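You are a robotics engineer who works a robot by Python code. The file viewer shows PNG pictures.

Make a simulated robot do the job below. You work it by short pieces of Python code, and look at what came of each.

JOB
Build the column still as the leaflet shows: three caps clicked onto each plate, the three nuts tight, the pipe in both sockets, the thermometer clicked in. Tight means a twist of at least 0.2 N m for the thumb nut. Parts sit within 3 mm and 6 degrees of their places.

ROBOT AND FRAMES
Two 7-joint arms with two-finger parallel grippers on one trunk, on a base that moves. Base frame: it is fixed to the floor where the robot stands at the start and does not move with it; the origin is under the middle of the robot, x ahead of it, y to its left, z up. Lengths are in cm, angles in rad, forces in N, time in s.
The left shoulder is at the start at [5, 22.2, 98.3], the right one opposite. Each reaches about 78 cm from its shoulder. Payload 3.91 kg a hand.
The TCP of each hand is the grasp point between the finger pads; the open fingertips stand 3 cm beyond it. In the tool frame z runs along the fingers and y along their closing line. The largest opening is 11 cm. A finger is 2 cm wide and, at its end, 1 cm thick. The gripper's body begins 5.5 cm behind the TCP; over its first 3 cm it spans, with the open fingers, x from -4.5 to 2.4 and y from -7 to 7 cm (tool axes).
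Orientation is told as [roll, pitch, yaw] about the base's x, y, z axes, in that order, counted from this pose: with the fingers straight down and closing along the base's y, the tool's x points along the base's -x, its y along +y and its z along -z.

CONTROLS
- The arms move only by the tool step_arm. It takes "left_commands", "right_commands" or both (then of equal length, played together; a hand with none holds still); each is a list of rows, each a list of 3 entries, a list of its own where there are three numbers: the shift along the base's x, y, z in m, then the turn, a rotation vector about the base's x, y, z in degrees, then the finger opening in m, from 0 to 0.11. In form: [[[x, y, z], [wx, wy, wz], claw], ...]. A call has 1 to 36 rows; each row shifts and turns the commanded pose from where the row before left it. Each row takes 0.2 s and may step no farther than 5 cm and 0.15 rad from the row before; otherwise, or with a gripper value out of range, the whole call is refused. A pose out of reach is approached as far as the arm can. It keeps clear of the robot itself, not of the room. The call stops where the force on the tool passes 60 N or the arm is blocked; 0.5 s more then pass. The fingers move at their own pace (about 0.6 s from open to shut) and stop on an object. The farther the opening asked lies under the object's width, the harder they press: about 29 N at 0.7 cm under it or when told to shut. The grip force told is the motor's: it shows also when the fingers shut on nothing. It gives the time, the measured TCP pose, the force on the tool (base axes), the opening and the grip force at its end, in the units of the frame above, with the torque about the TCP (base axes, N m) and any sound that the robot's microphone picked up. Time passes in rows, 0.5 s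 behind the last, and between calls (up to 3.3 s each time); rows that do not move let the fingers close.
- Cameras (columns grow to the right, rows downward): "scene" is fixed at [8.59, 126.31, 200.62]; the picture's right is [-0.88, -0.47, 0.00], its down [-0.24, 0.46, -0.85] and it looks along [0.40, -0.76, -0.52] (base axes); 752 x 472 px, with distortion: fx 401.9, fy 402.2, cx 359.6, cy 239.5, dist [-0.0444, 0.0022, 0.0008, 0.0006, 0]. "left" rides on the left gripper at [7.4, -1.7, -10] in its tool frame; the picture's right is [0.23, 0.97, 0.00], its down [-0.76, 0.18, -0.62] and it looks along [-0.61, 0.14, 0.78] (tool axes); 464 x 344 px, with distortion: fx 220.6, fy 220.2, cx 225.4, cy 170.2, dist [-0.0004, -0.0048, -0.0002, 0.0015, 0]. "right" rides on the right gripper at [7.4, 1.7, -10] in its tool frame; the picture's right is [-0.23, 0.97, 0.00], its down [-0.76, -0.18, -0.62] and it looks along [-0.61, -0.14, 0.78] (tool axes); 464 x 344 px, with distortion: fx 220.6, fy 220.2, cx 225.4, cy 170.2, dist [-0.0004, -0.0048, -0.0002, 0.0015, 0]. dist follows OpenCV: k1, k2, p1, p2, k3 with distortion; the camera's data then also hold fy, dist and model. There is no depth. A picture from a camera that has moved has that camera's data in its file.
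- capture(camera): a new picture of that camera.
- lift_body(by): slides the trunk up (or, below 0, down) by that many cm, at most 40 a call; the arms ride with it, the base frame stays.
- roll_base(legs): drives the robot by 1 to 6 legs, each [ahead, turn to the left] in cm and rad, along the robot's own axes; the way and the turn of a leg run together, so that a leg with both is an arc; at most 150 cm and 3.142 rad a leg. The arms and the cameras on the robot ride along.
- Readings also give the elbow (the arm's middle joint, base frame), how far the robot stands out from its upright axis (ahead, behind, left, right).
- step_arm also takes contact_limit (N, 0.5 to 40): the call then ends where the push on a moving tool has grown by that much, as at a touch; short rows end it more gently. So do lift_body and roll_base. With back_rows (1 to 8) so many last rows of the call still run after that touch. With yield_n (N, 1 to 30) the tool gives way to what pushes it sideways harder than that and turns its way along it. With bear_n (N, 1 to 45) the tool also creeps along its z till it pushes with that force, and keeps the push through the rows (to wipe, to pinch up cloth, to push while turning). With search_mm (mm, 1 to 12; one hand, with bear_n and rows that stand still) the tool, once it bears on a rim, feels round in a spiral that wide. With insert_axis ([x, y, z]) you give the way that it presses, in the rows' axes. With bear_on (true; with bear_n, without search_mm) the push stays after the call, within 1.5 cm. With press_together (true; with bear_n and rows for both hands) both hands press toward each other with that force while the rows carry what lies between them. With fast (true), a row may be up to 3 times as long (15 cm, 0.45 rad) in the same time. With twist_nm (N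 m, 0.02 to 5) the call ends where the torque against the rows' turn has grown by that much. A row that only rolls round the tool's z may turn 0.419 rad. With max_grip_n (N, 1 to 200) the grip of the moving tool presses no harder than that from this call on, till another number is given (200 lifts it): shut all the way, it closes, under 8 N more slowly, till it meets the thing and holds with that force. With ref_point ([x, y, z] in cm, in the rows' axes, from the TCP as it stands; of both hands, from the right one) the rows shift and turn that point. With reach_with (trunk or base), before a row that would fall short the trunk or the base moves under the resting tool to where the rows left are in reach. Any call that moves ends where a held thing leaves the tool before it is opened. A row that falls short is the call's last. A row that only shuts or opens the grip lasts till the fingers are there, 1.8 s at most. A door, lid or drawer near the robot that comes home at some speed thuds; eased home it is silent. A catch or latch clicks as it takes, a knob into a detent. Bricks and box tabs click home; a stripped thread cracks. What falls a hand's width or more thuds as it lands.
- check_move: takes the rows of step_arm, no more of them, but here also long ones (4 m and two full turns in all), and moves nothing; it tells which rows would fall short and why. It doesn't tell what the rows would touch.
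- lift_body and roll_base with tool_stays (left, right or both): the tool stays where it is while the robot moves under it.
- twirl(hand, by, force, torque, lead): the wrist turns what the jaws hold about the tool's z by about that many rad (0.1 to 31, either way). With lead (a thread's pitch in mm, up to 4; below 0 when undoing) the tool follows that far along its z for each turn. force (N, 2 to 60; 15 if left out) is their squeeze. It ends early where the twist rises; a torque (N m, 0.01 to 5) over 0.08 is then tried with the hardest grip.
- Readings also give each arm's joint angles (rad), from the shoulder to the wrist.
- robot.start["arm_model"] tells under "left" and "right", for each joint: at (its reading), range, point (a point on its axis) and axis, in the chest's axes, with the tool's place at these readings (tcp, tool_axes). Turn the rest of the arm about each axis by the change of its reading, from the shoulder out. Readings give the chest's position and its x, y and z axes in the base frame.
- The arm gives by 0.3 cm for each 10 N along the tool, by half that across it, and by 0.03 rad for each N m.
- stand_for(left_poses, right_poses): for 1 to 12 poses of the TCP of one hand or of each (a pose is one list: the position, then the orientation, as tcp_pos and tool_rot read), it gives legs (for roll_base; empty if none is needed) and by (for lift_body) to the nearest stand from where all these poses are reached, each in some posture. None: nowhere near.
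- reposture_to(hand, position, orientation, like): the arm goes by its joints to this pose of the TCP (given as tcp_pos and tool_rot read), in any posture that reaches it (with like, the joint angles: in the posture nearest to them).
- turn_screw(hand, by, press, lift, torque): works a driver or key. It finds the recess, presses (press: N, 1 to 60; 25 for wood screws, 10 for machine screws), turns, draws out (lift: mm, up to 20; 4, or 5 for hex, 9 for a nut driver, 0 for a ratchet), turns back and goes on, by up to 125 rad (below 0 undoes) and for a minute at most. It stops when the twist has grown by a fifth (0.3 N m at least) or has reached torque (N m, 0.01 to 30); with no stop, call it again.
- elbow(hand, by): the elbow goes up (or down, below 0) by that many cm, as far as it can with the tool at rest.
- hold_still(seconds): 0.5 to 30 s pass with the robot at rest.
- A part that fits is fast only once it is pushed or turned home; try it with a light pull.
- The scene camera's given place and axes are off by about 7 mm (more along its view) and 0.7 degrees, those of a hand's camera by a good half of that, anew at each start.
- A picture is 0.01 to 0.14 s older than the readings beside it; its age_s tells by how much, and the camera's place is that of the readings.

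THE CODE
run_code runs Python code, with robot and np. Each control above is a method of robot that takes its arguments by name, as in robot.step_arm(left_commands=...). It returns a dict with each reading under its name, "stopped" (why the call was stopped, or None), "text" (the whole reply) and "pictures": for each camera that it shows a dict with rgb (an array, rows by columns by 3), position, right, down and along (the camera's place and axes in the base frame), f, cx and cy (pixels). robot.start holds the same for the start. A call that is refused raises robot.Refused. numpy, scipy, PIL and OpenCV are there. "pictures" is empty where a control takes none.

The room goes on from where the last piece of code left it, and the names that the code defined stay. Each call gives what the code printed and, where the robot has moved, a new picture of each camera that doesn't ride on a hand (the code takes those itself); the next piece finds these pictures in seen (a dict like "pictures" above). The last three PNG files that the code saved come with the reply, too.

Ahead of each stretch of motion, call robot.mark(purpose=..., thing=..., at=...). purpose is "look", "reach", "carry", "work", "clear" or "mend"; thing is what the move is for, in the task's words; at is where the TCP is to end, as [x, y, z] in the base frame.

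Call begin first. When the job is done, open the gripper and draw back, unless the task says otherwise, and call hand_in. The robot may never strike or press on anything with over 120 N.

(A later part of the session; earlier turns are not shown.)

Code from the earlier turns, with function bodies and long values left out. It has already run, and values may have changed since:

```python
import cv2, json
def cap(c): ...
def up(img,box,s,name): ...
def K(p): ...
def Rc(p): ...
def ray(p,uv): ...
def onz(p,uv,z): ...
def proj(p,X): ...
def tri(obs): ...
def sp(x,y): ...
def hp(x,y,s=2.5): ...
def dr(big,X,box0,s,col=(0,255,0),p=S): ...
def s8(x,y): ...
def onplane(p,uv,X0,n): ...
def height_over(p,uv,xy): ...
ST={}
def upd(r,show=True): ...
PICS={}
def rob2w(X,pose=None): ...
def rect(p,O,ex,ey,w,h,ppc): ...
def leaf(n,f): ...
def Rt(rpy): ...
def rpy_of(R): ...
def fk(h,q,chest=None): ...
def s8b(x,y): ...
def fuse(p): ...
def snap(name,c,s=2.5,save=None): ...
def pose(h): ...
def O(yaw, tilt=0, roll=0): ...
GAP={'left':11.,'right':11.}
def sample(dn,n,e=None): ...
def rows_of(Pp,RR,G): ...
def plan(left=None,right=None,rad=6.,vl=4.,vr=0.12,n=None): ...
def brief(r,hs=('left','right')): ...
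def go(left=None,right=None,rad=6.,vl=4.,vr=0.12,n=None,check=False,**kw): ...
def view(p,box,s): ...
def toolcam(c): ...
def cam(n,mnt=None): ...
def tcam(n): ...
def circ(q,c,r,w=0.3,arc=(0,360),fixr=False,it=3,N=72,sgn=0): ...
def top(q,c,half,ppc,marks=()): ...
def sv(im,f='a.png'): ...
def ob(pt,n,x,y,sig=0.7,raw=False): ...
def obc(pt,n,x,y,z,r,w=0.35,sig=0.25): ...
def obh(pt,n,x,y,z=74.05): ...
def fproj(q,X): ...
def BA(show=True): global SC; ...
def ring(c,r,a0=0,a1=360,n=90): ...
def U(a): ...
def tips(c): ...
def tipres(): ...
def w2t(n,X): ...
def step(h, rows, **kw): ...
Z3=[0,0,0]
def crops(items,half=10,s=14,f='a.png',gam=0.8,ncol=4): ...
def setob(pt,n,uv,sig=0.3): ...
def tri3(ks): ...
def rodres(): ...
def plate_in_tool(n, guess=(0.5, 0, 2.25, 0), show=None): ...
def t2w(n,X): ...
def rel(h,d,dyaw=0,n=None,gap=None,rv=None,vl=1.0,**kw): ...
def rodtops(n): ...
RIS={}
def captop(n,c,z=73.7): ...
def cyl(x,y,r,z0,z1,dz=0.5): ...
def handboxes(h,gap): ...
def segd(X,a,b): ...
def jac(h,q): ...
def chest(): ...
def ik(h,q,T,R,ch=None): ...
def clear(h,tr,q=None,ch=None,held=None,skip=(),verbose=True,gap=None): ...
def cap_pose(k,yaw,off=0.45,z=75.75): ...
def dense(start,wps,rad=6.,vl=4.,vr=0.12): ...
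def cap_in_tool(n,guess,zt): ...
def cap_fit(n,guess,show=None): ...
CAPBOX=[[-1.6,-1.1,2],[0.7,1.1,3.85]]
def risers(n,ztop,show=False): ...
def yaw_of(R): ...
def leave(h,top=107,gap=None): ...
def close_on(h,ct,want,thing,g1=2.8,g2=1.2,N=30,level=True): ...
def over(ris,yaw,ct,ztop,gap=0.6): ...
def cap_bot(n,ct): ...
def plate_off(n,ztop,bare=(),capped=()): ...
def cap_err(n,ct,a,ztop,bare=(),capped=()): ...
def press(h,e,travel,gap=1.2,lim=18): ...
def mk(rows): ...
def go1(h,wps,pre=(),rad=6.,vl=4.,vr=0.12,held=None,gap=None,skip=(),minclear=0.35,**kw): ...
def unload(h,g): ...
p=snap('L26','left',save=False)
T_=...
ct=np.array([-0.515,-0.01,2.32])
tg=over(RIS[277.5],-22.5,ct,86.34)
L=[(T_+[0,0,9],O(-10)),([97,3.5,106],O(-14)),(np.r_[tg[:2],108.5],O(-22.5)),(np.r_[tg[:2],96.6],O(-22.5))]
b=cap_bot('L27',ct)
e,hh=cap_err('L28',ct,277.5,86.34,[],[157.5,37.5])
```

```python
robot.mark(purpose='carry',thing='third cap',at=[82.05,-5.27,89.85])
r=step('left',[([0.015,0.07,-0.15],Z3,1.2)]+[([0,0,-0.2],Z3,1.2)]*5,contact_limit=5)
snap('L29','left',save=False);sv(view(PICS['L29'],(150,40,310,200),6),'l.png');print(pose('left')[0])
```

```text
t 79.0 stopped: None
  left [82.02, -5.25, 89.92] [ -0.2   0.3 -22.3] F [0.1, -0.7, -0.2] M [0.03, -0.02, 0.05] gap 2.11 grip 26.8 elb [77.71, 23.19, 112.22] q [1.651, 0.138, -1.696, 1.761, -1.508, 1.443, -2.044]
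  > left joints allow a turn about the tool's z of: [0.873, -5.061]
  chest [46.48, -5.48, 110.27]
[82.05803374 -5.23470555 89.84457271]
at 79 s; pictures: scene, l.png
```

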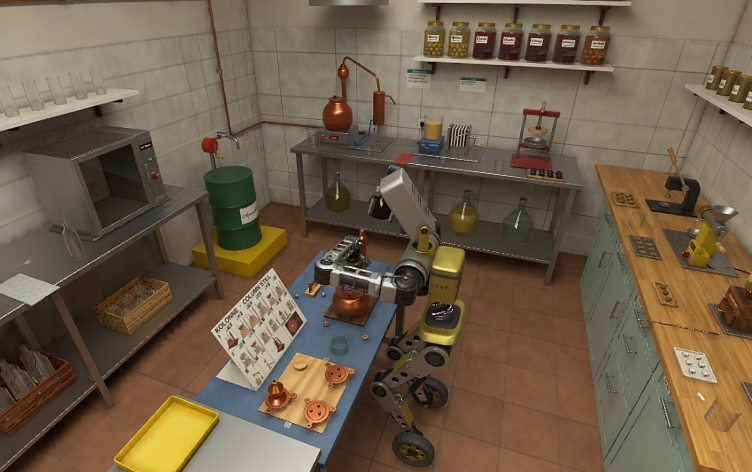

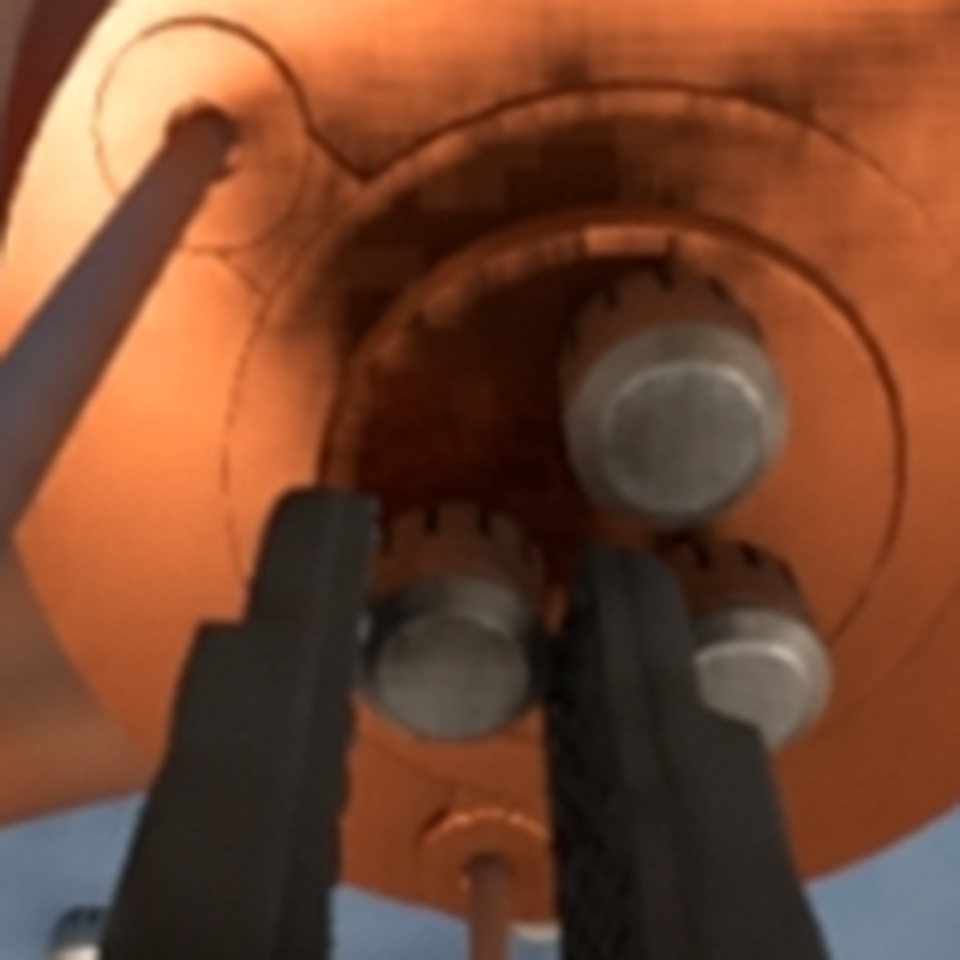

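```python
robot.mark(purpose='work',thing='third cap',at=[82.05,-5.27,90.9])
step('left',[(Z3,Z3,2.55),(Z3,Z3,2.55),([0,0,0.4],Z3,2.55),([0,0,0.6],Z3,2.55)])
snap('L30','left',save=False);sv(view(PICS['L30'],(150,40,310,200),6),'l.png');print(pose('left')[0])
print(plate_off('L30',86.34,[],[157.5,37.5,277.5]))
snap('R30','right',save=False);sv(view(PICS['R30'],(190,20,280,110),10),'b.png')
```

```text
t 80.2 stopped: None
  left [82.04, -5.18, 90.96] [ -0.2   0.3 -22.3] F [0.4, 0.0, -0.6] M [0.0, -0.02, 0.0] gap 2.46 grip 0.1 elb [77.48, 23.08, 112.84] q [1.669, 0.141, -1.679, 1.763, -1.489, 1.461, -2.046]
  > left joints allow a turn about the tool's z of: [0.873, -5.76]
  > heard: snap
  chest [46.48, -5.48, 110.27]
[82.02995067 -5.14319322 90.90272246]
 cap 157.5 [-0.03   0.183] 0.808 0.017
 cap 37.5 [-0.003  0.196] 0.804 0.021
 cap 277.5 [0.013 0.131] 0.794 0.009
[[-0.02985802  0.18296156]
 [-0.00269348  0.1959055 ]
 [ 0.01255226  0.13127209]]
at 80 s; pictures: scene, l.png, b.png
```

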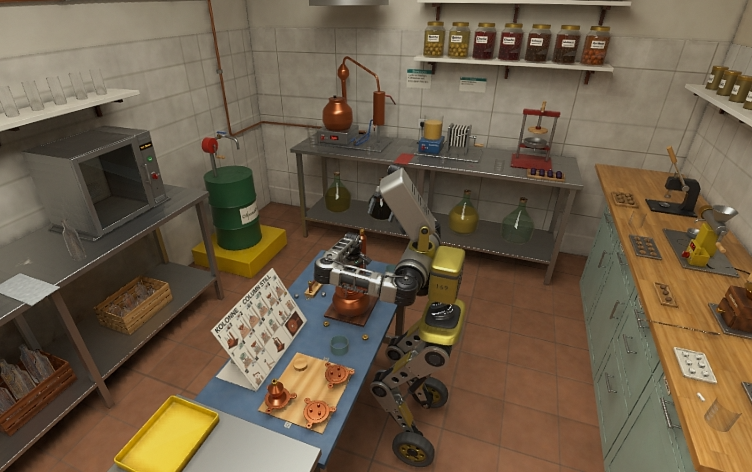

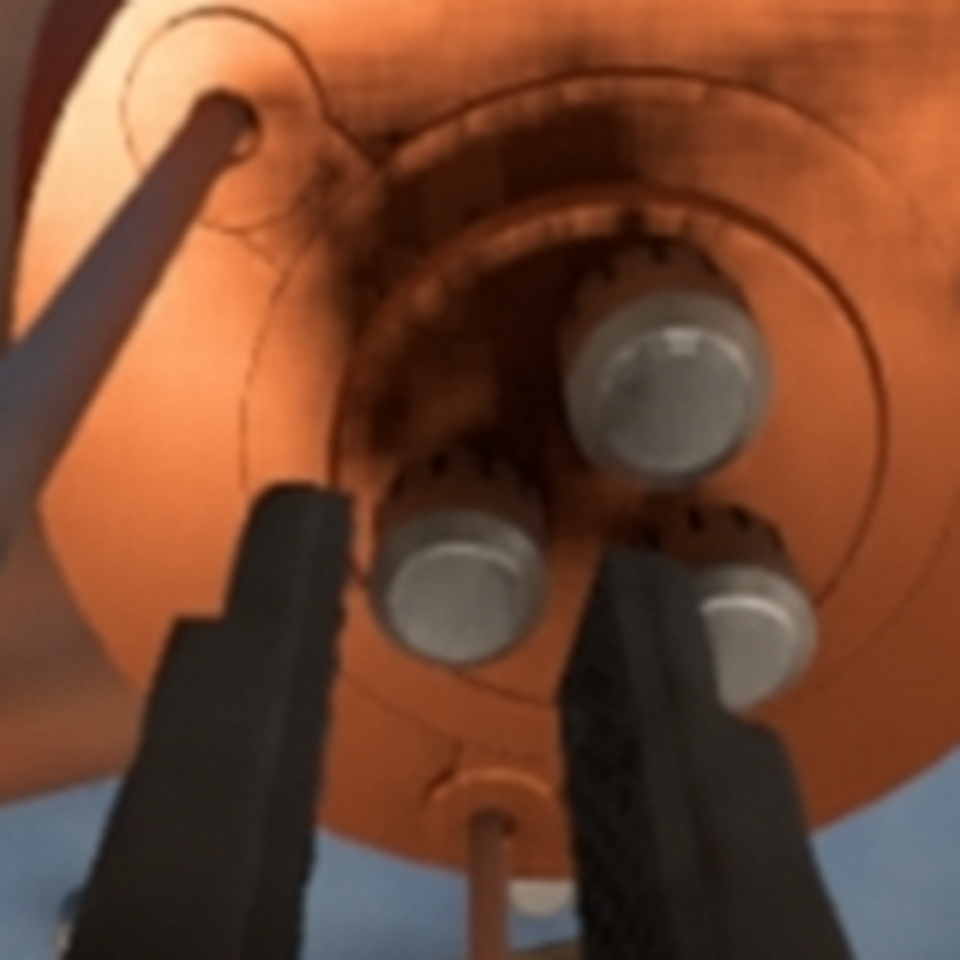

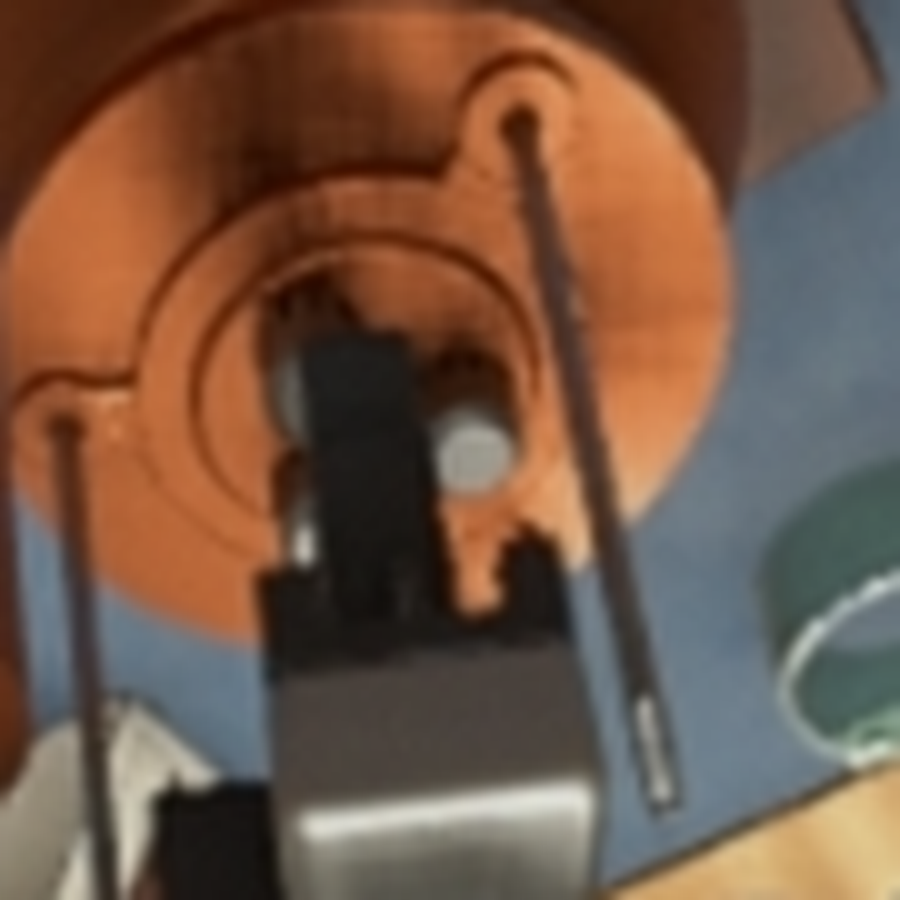

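```python
robot.mark(purpose='work',thing='third cap',at=[82.15,-5.25,90.0])
step('left',[([0.1,-0.04,0],Z3,0.2),([0,0,-0.3],Z3,0.2),([0,0,-0.3],Z3,0.2)]+[([0,0,-0.15],Z3,0.2)]*5,contact_limit=16)
snap('L31','left',save=False);sv(view(PICS['L31'],(150,40,310,200),6),'l.png');print(pose('left')[0])
```

```text
t 82.0 stopped: None
  left [82.01, -5.36, 90.09] [ -0.1   0.  -22.4] F [-1.5, 2.1, 14.4] M [0.04, -0.03, 0.02] gap 0.01 grip 22.8 elb [77.85, 23.06, 112.98] q [1.682, 0.134, -1.707, 1.759, -1.482, 1.431, -2.047]
  > left joints allow a turn about the tool's z of: [0.873, -5.061]
  chest [46.4, -5.38, 109.84]
[82.06779101 -5.27040023 90.04933895]
at 82 s; pictures: scene, l.png
```

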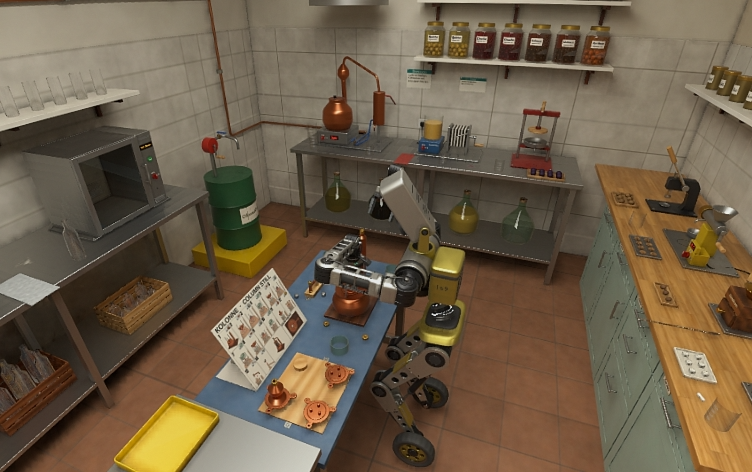

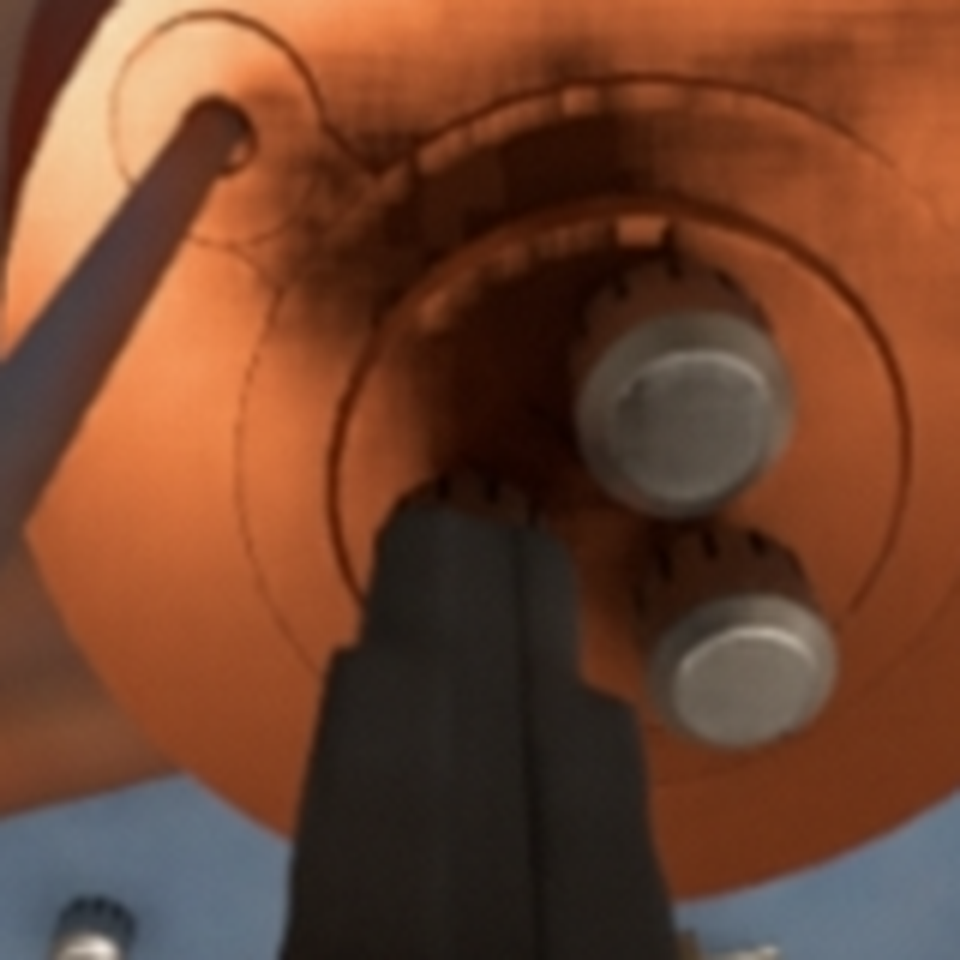

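```python
def ovl(n,rings,s=8,pad=8,gam=0.8,q=None):
    q=q or cam(n);uv=np.vstack([proj(q,ring(c,r)) for c,r,*_ in rings]);H_,W_=q['rgb'].shape[:2]
    box=(int(max(0,uv[:,0].min()-pad)),int(max(0,uv[:,1].min()-pad)),int(min(W_,uv[:,0].max()+pad)),int(min(H_,uv[:,1].max()+pad)))
    if s>40: s=s/max(box[2]-box[0],box[3]-box[1])
    b=view(q,box,s);b=(255*(b/255.)**gam).astype(np.uint8)
    for c,r,*col in rings:
        for x in (proj(q,ring(c,r,n=48))+0.5-box[:2])*s: cv2.circle(b,(int(x[0]),int(x[1])),1,col[0] if col else (0,255,0),-1)
    return b
def tile(ims,f='a.png',ncol=3):
    h=max(i.shape[0] for i in ims);w=max(i.shape[1] for i in ims);ims=[np.pad(i,((0,h-i.shape[0]),(0,w-i.shape[1]),(0,0))) for i in ims]
    while len(ims)%ncol: ims.append(ims[0]*0)
    sv(np.vstack([np.hstack(ims[i:i+ncol]) for i in range(0,len(ims),ncol)]),f)
def gl(c,r=4.0,h=4.25,z0=72.0): return [(np.r_[c,z0+h],r),(np.r_[c,z0+h],r-0.35,(255,255,0)),(np.r_[c,z0],r,(255,0,255))]
for n in('L1','L2','R3','L14'):
    print(n,circ(cam(n),[74.2,21.6,76.25],3.85,0.5,sgn=-1))
G=np.array([74.2,21.6])
tile([ovl(n,gl(G),500) for n in('L1','L2','R3','L14','L19','S0')])
```

```text
L1 (array([74.32301676, 21.13933113, 76.25      ]), np.float64(3.8880572865352248), 0.019219552772774116, array([320.83076697, 101.17149133]))
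L2 (array([74.38968661, 21.2179094 , 76.25      ]), np.float64(4.016381303603153), 0.013499249779029764, array([272.28716182,  17.24189358]))
R3 (array([74.41315118, 21.04067401, 76.25      ]), np.float64(4.044949577515546), 0.04234174857200454, array([280.86900942,  86.35783476]))
L14 (array([73.96678499, 21.57702213, 76.25      ]), np.float64(3.9810253664769615), 0.06487540371621167, array([372.67511556, 253.80665509]))
at 82 s; pictures: a.png
```

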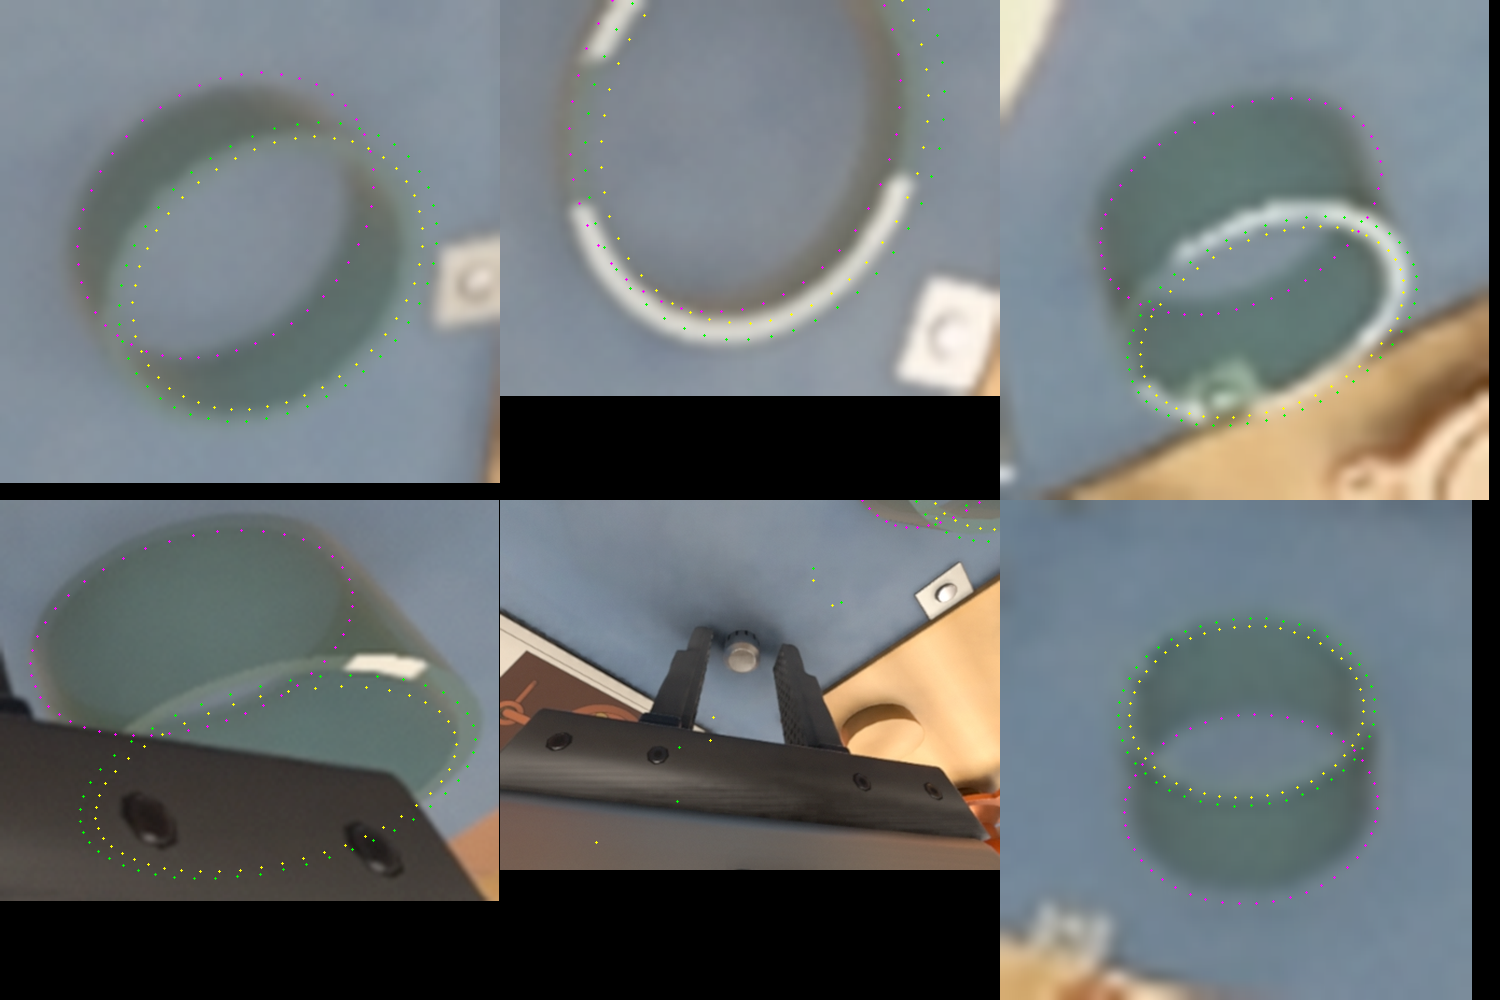

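```python
G=np.array([74.35,21.2]);tg=np.r_[G+0.45*U(37.5)[:2],77.2]
pre=[([0,0,0.43],Z3,0.2)];GAP['left']=0.2
L=leave('left',gap=2)+[([78,14,104],O(15),10.5),(tg+[0,0,8],O(37.5),10.5),(tg,O(37.5),10.5)]
robot.mark(purpose='reach',thing='first glass ring',at=tg.tolist())
go1('left',L,pre,skip=('glassA',))
p=snap('L32','left');print(p['T'],tg)
sv(ovl('L32',gl(G),1000),'a.png')
```

```text
left clear {'rt337': (0.7, 0), 'rt217': (0.8, 0), 'rt97': (0.9, 3), 'cond': (4.5, 5), 'rt97/arm': (5.0, 0), 'boiler': (5.0, 0), 'rt217/arm': (5.3, 0), 'rt337/arm': (5.7, 0)} ikerr 0.0002 q [ 1.43  1.08 -1.96  2.21 -1.95  1.22 -1.39] elbow [ 60.8  44.4 106.9]
t 86.9 stopped: None
  left [74.92, 21.53, 77.09] [ 0.3  0.3 37.1] F [0.1, -0.7, -0.5] M [0.02, -0.01, -0.03] gap 10.53 grip 0.0 elb [60.84, 44.29, 106.66] q [1.393, 1.077, -1.925, 2.199, -1.951, 1.223, -1.412]
  > left joints allow a turn about the tool's z of: [1.571, -4.538]
  chest [46.44, -5.46, 110.09]
[74.94430317 21.60613104 76.96773127] [74.707009   21.47394264 77.2       ]
at 87 s; pictures: scene, l.png, a.png
```

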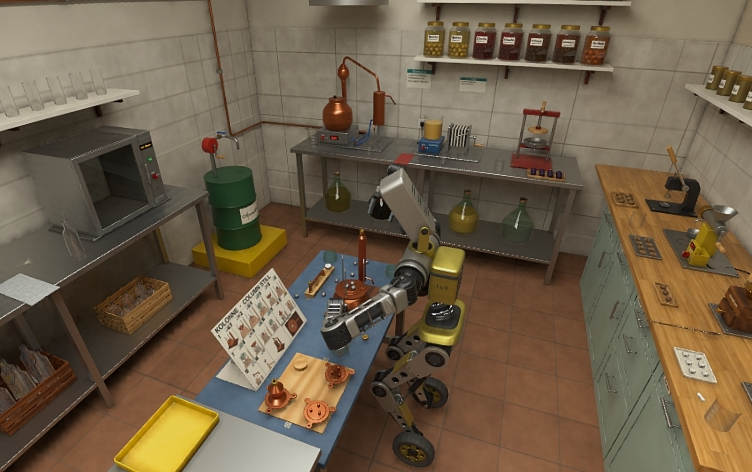

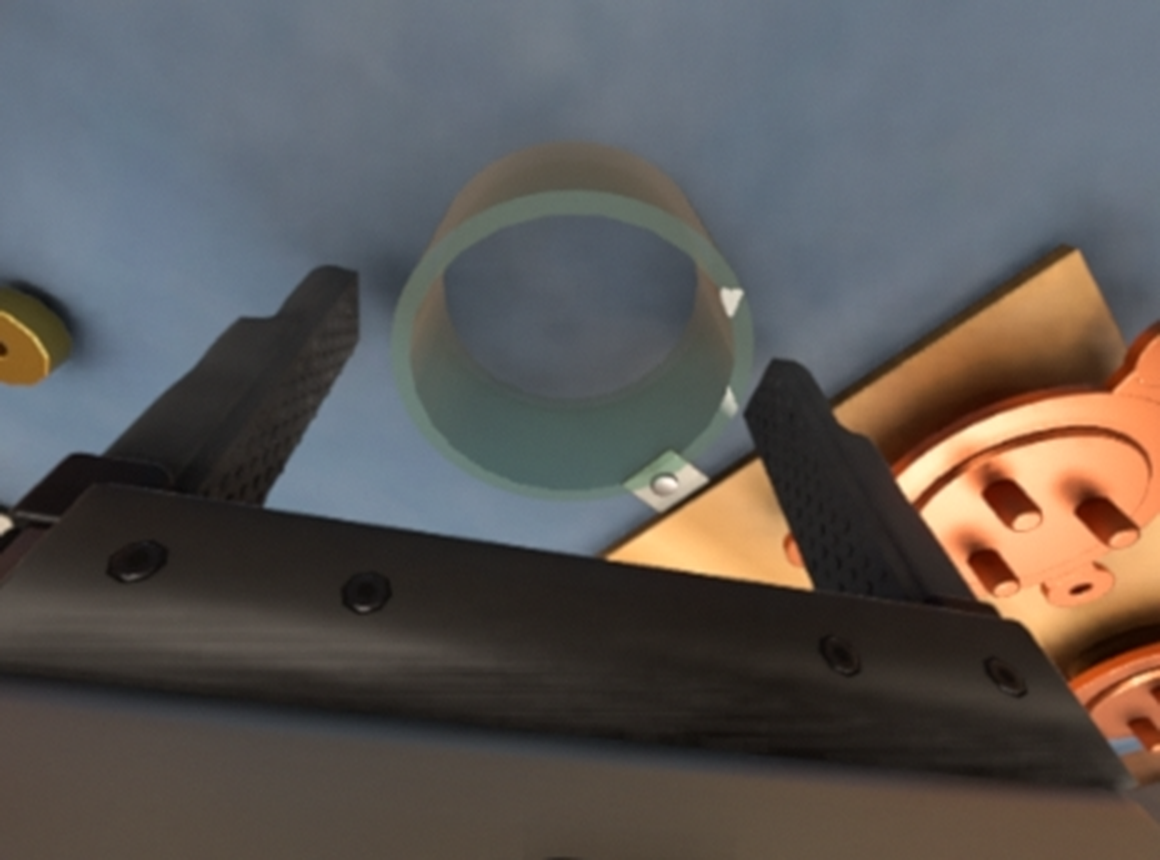

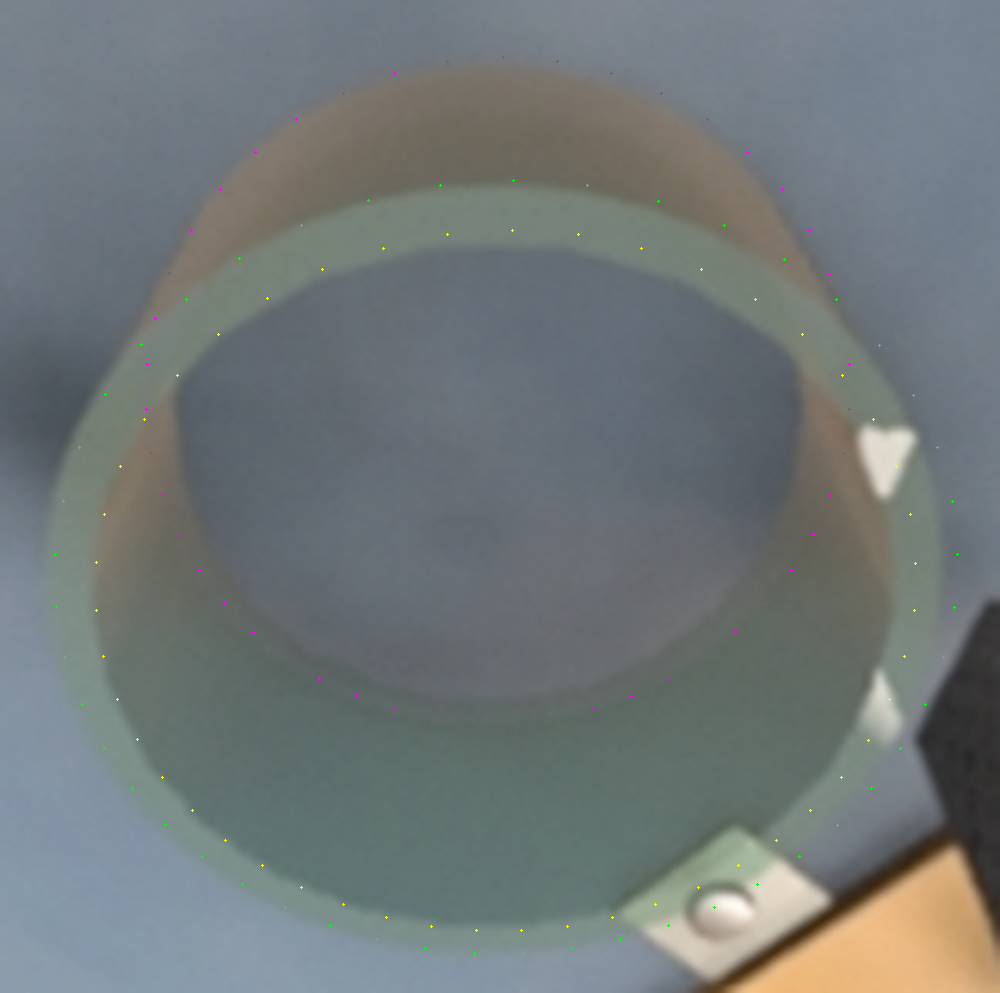

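```python
def glass_fit(n,guess):
    q=tcam(n);o=circ(q,guess,3.97,0.2);i=circ(q,o[0],3.57,0.15);b=circ(q,o[0]+[0,0,4.2],3.97,0.25,arc=(-55,40),fixr=True)
    print('outer',o[0].round(3),round(o[1],3),round(o[2],3),'inner',i[0].round(3),round(i[1],3),round(i[2],3),'bottom',b[0].round(3),round(b[2],3));return o,i,b
p=PICS['L32'];g0=w2t('L32',np.r_[G,76.2]);o,i,b=glass_fit('L32',g0)
close_on('left',(o[0]+i[0])/2,[0.45,0,0.85],'first glass ring',g1=9,g2=7,N=15)
p=snap('L33','left');o,i,b=glass_fit('L33',np.array([0.45,0,p['T'][2]-76.2]))
```

```text
outer [ 0.632 -0.072  0.771] 4.006 0.01 inner [ 0.63  -0.074  0.771] 3.583 0.011 bottom [ 0.643 -0.098  4.971] 0.017
t 88.5 stopped: None
  left [74.78, 21.42, 77.06] [-0.3 -0.1 37.4] F [0.1, -0.4, -0.4] M [-0.04, -0.04, 0.0] gap 7.86 grip 14.5 elb [60.77, 44.35, 106.78] q [1.428, 1.077, -1.957, 2.215, -1.953, 1.206, -1.396]
  > left_mean force: [-0.22, -0.37, -0.23]
  > right_mean force: [0.16, -0.13, 0.2]
  > left joints allow a turn about the tool's z of: [1.571, -4.538]
  chest [46.37, -5.47, 109.86]
outer [ 0.49  -0.039  0.881] 3.982 0.013 inner [ 0.488 -0.036  0.881] 3.562 0.014 bottom [ 0.492 -0.017  5.081] 0.008
at 89 s; pictures: scene, l.png
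```

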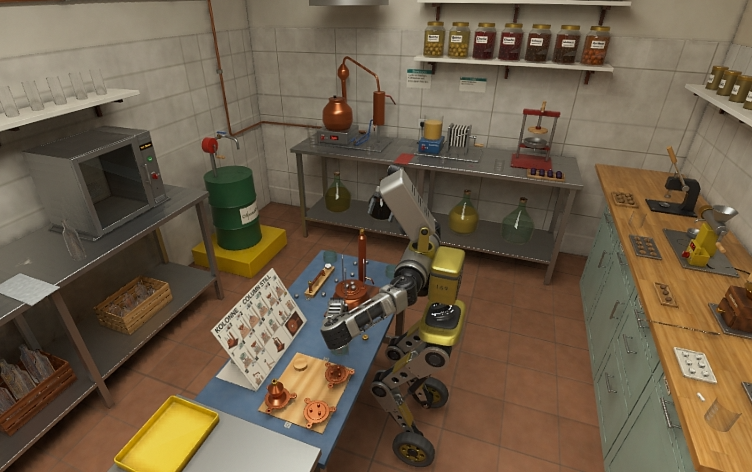

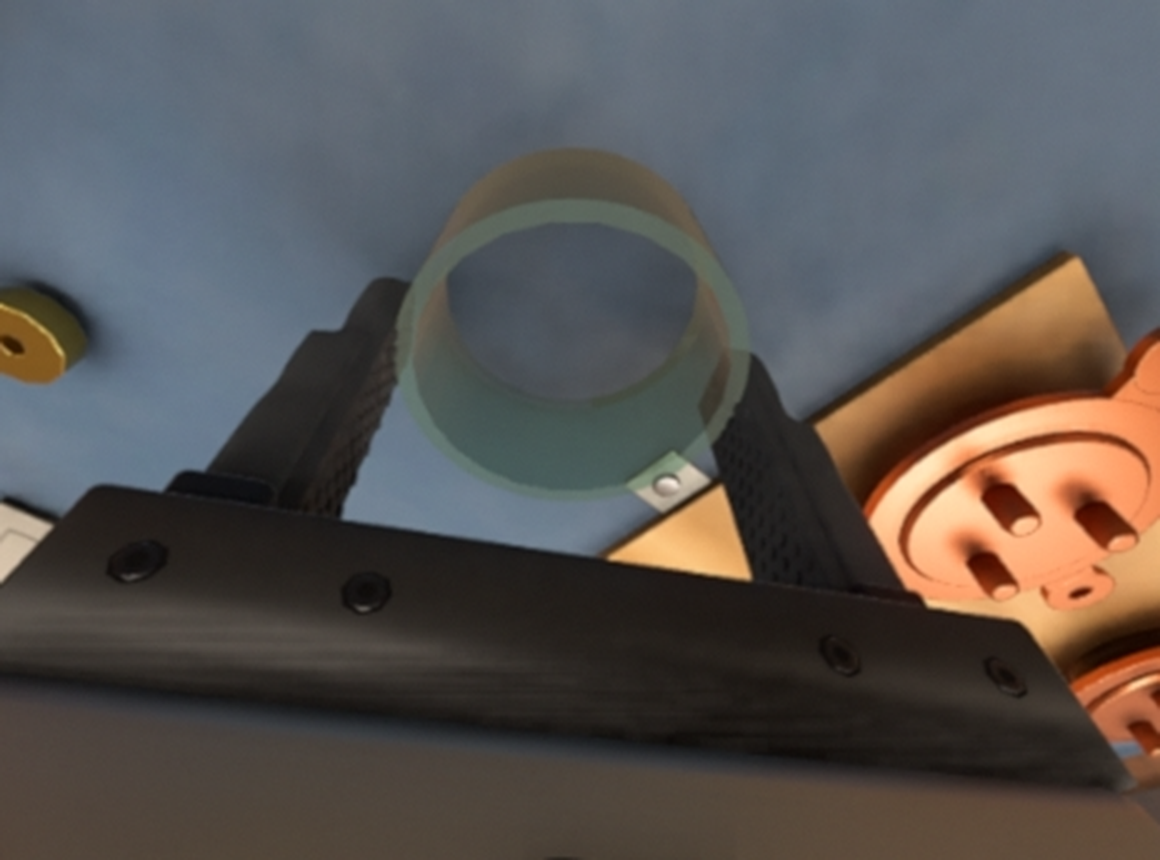

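```python
gt=np.array([0.49,-0.03,0.88]);PC=np.mean(list(RIS.values()),0)[:2]
tg=np.r_[PC,0]-O(97.5)@np.r_[gt[:2],0];tg[2]=92.7;T_,R_=pose('left')
GLBOX=[[[-2.4,-2.8,0.8],[3.3,2.8,5.1]],[[-3.5,-1,0.8],[4.5,1,5.1]],[[-0.5,-4,0.8],[1.5,4,5.1]]]
L=[(T_+[0,0,9],O(37.5)),([77,17.5,108],O(75)),(np.r_[tg[:2],110],O(97.5)),(tg,O(97.5))]
robot.mark(purpose='carry',thing='first glass ring',at=[tg[0],tg[1],89.9])
cm,tr=plan(left=L,rad=7);clear('left',tr['left'],held=GLBOX,gap=8,skip=('glassA',));print(tr['left'][0].round(1).tolist())
```

```text
left clear {'rt97': (0.7, 19), 'rt217': (0.8, 20), 'rt337': (0.8, 20), 'cond': (2.9, 20), 'boiler': (4.7, 20)} ikerr 0.0001 q [ 1.88  0.19 -1.83  1.81 -1.31  1.32 -0.02] elbow [ 76.2  24.3 118.5]
[[74.8, 21.5, 77.1], [74.8, 21.5, 78.2], [74.8, 21.4, 80.4], [74.9, 21.3, 83.8], [75.1, 21.0, 87.7], [75.3, 20.6, 90.7], [75.6, 20.0, 94.3], [76.0, 19.3, 98.2], [76.4, 18.6, 102.0], [76.9, 17.2, 105.2], [77.7, 14.6, 107.5], [78.6, 11.0, 108.6], [79.6, 7.2, 109.0], [80.5, 3.4, 109.4], [81.5, -0.3, 108.8], [82.1, -2.7, 105.9], [82.2, -3.1, 102.0], [82.2, -3.1, 98.5], [82.2, -3.1, 96.1], [82.2, -3.1, 94.4], [82.2, -3.1, 93.3], [82.2, -3.1, 92.7]]
at 89 s; pictures: none, as the robot has not moved
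```

```python
go(left=L,rad=7)
def part_err(n,pt,ztop,zb):
    ds=plate_off(n,ztop,[],[277.5,37.5,157.5]);w=t2w(n,pt);e=PC+np.median(ds,0)-w[:2];print(' err',e.round(3),'z',w[2].round(2));return e,w[2]-zb
snap('L34','left');o,i,b=glass_fit('L34',gt);e,hh=part_err('L34',gt+[0,0,4.2],86.34,84.78)
```

```text
t 93.1 stopped: None
  left [81.98, -3.1, 92.52] [ 0.4 -0.1 97.3] F [0.0, 0.0, -0.5] M [0.02, -0.01, 0.04] gap 7.85 grip 13.9 elb [76.41, 24.53, 118.17] q [1.868, 0.185, -1.82, 1.812, -1.319, 1.319, -0.012]
  > left joints allow a turn about the tool's z of: [2.967, -3.665]
  chest [46.4, -5.49, 110.21]
outer [ 0.486 -0.038  0.88 ] 3.986 0.011 inner [ 0.495 -0.038  0.88 ] 3.562 0.011 bottom [ 0.508 -0.068  5.08 ] 0.025
 cap 277.5 [0.077 0.121] 0.795 0.011
 cap 37.5 [0.043 0.145] 0.801 0.007
 cap 157.5 [0.043 0.134] 0.802 0.009
 err [0.235 0.138] z 87.52
at 93 s; pictures: scene, l.png
```

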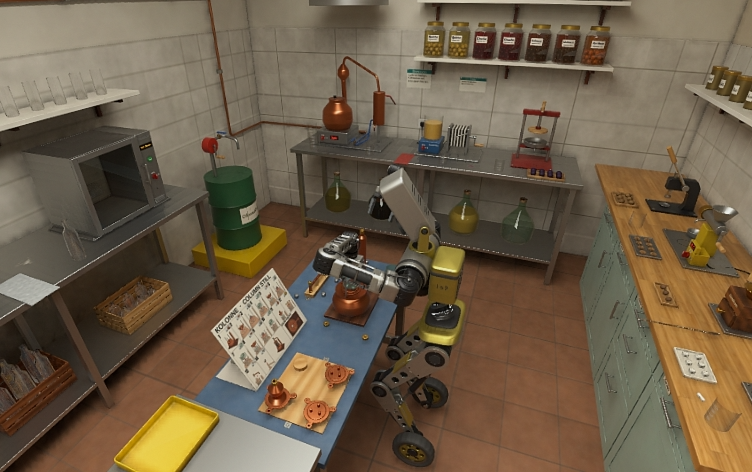

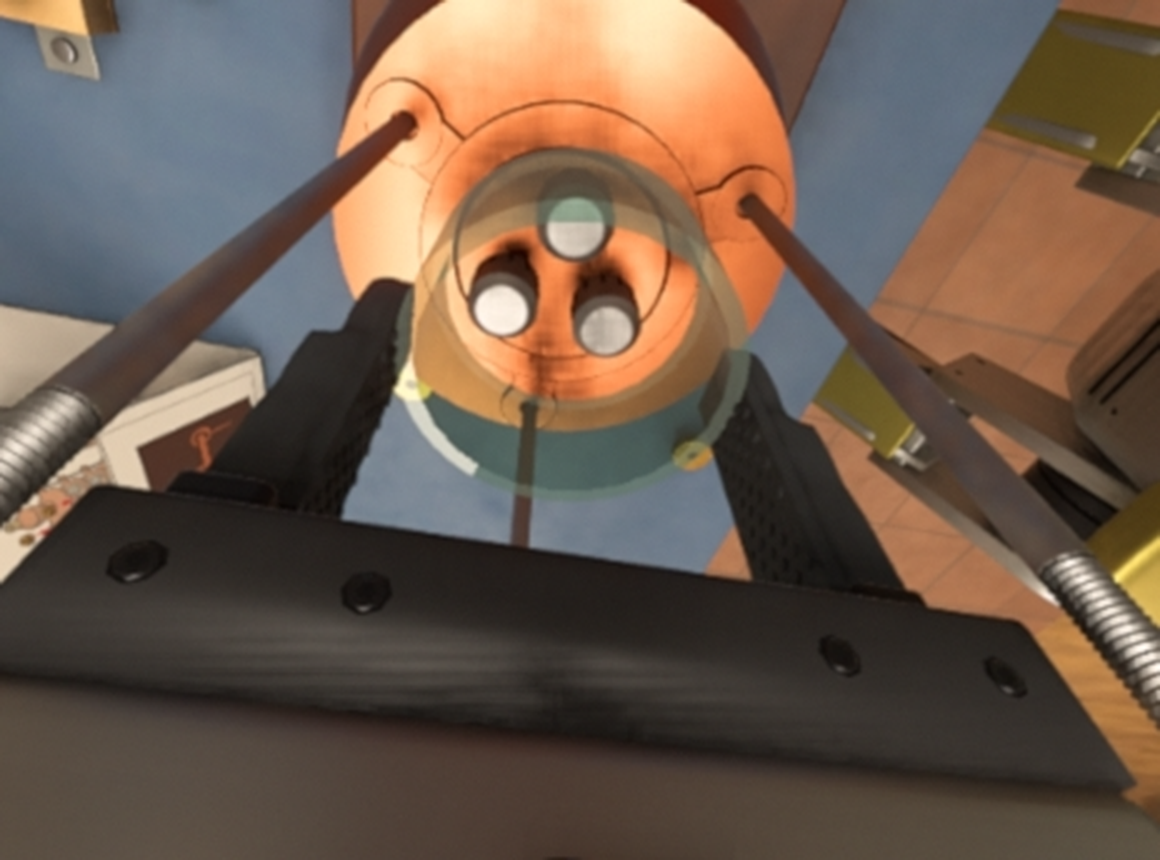

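```python
rel('left',[e[0],e[1],-(hh-0.6)],vl=0.6)
snap('L35','left',save=False);e,hh=part_err('L35',gt+[0,0,4.2],86.34,84.78)
if np.linalg.norm(e)<0.2:
    step('left',[([e[0]*0.8,e[1]*0.8,-0.1],Z3,7)]+[([0,0,-0.15],Z3,7)]*5,contact_limit=5)
    snap('L36','left');o,i,b=glass_fit('L36',gt);e,hh=part_err('L36',o[0]+[0,0,4.2],86.34,84.78)
```

```text
t 94.4 stopped: None
  left [82.32, -2.93, 90.6] [ 0.4 -0.1 97.3] F [0.8, -1.0, -1.0] M [0.02, -0.04, 0.0] gap 7.85 grip 14.8 elb [76.78, 24.33, 116.99] q [1.831, 0.18, -1.852, 1.806, -1.36, 1.29, -0.009]
  > left joints allow a turn about the tool's z of: [2.967, -3.665]
  chest [46.4, -5.49, 110.2]
 cap 277.5 [0.131 0.193] 0.79 0.01
 cap 37.5 [0.081 0.214] 0.794 0.005
 cap 157.5 [0.096 0.206] 0.798 0.009
 err [0.019 0.007] z 85.46
t 96.4 stopped: stopped in row 6 (left hand): the force on the tool changed by as much as was asked; the commanded pose now lies on the row's line, as far along as the tool got
  left [82.29, -3.06, 90.04] [ 0.4 -0.1 97.3] F [-0.2, 1.0, 0.8] M [0.04, -0.07, 0.01] gap 7.85 grip 13.8 elb [76.84, 23.99, 116.9] q [1.82, 0.175, -1.861, 1.801, -1.372, 1.283, -0.007]
  > left joints allow a turn about the tool's z of: [2.967, -3.665]
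  > stopped in row 6 (left hand): the force on the tool changed by as much as was asked; the commanded pose now lies on the row's line, as far along as the tool got
  chest [46.39, -5.49, 110.2]
outer [ 0.477 -0.032  0.88 ] 3.986 0.011 inner [ 0.486 -0.033  0.88 ] 3.561 0.013 bottom [ 0.487 -0.024  5.08 ] 0.008
 cap 277.5 [0.099 0.103] 0.799 0.014
 cap 37.5 [0.062 0.148] 0.801 0.005
 cap 157.5 [0.047 0.142] 0.807 0.007
 err [-0.08   0.098] z 84.97
at 96 s; pictures: scene, l.png
```

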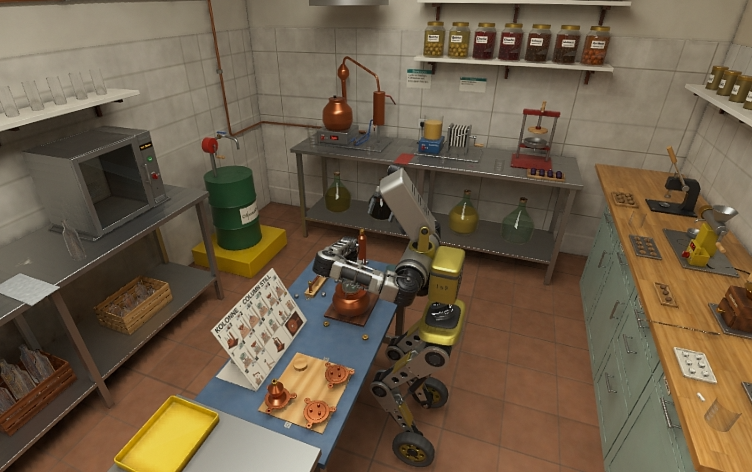

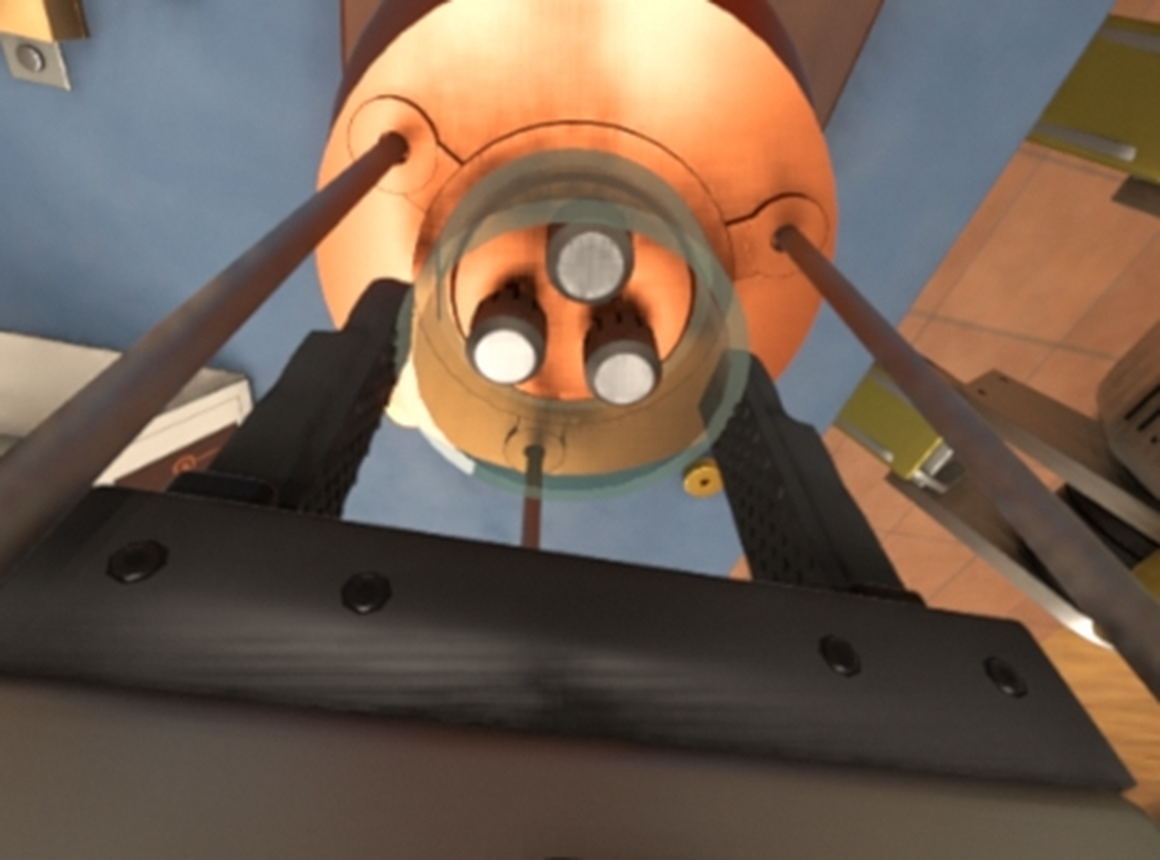

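```python
robot.mark(purpose='clear',thing='first glass ring',at=[82.3,-3.05,90.0])
step('left',[(Z3,Z3,9.3),(Z3,Z3,9.3)])
snap('L37','left',save=False);o,i,b=glass_fit('L37',gt);e,hh=part_err('L37',o[0]+[0,0,4.2],86.34,84.78)
q=tcam('L37');pc=w2t('L37',np.r_[PC,84.78])
print('plate rim',circ(q,pc,4.62,0.25,arc=(-50,40),fixr=True),pc)
sv(view(PICS['L37'],(150,40,310,205),7),'a.png')
snap('R37','right',save=False);sv(view(PICS['R37'],(190,20,280,110),10),'b.png')
```

```text
t 97.2 stopped: None
  left [82.29, -3.07, 90.04] [ 0.4 -0.1 97.3] F [0.2, -0.8, 0.5] M [0.01, 0.04, 0.02] gap 9.33 grip 0.0 elb [76.84, 23.99, 116.9] q [1.82, 0.175, -1.861, 1.801, -1.372, 1.283, -0.007]
  > left_mean force: [-0.06, 0.0, -0.08]
  > right_mean force: [0.12, -0.07, 0.13]
  > left joints allow a turn about the tool's z of: [2.967, -3.665]
  chest [46.39, -5.49, 110.2]
outer [ 0.5   -0.016  0.88 ] 3.969 0.008 inner [ 0.504 -0.022  0.88 ] 3.545 0.012 bottom [ 0.483 -0.03   5.08 ] 0.006
 cap 277.5 [0.098 0.102] 0.798 0.013
 cap 37.5 [0.062 0.144] 0.801 0.005
 cap 157.5 [0.048 0.139] 0.806 0.007
 err [-0.067  0.125] z 84.97
plate rim (array([0.3388768 , 0.08511041, 5.27490227]), 4.62, 0.02451756142084465, array([228.91439189, 120.04088397])) [0.49786258 0.11234249 5.27490227]
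at 97 s; pictures: scene, a.png, b.png
```

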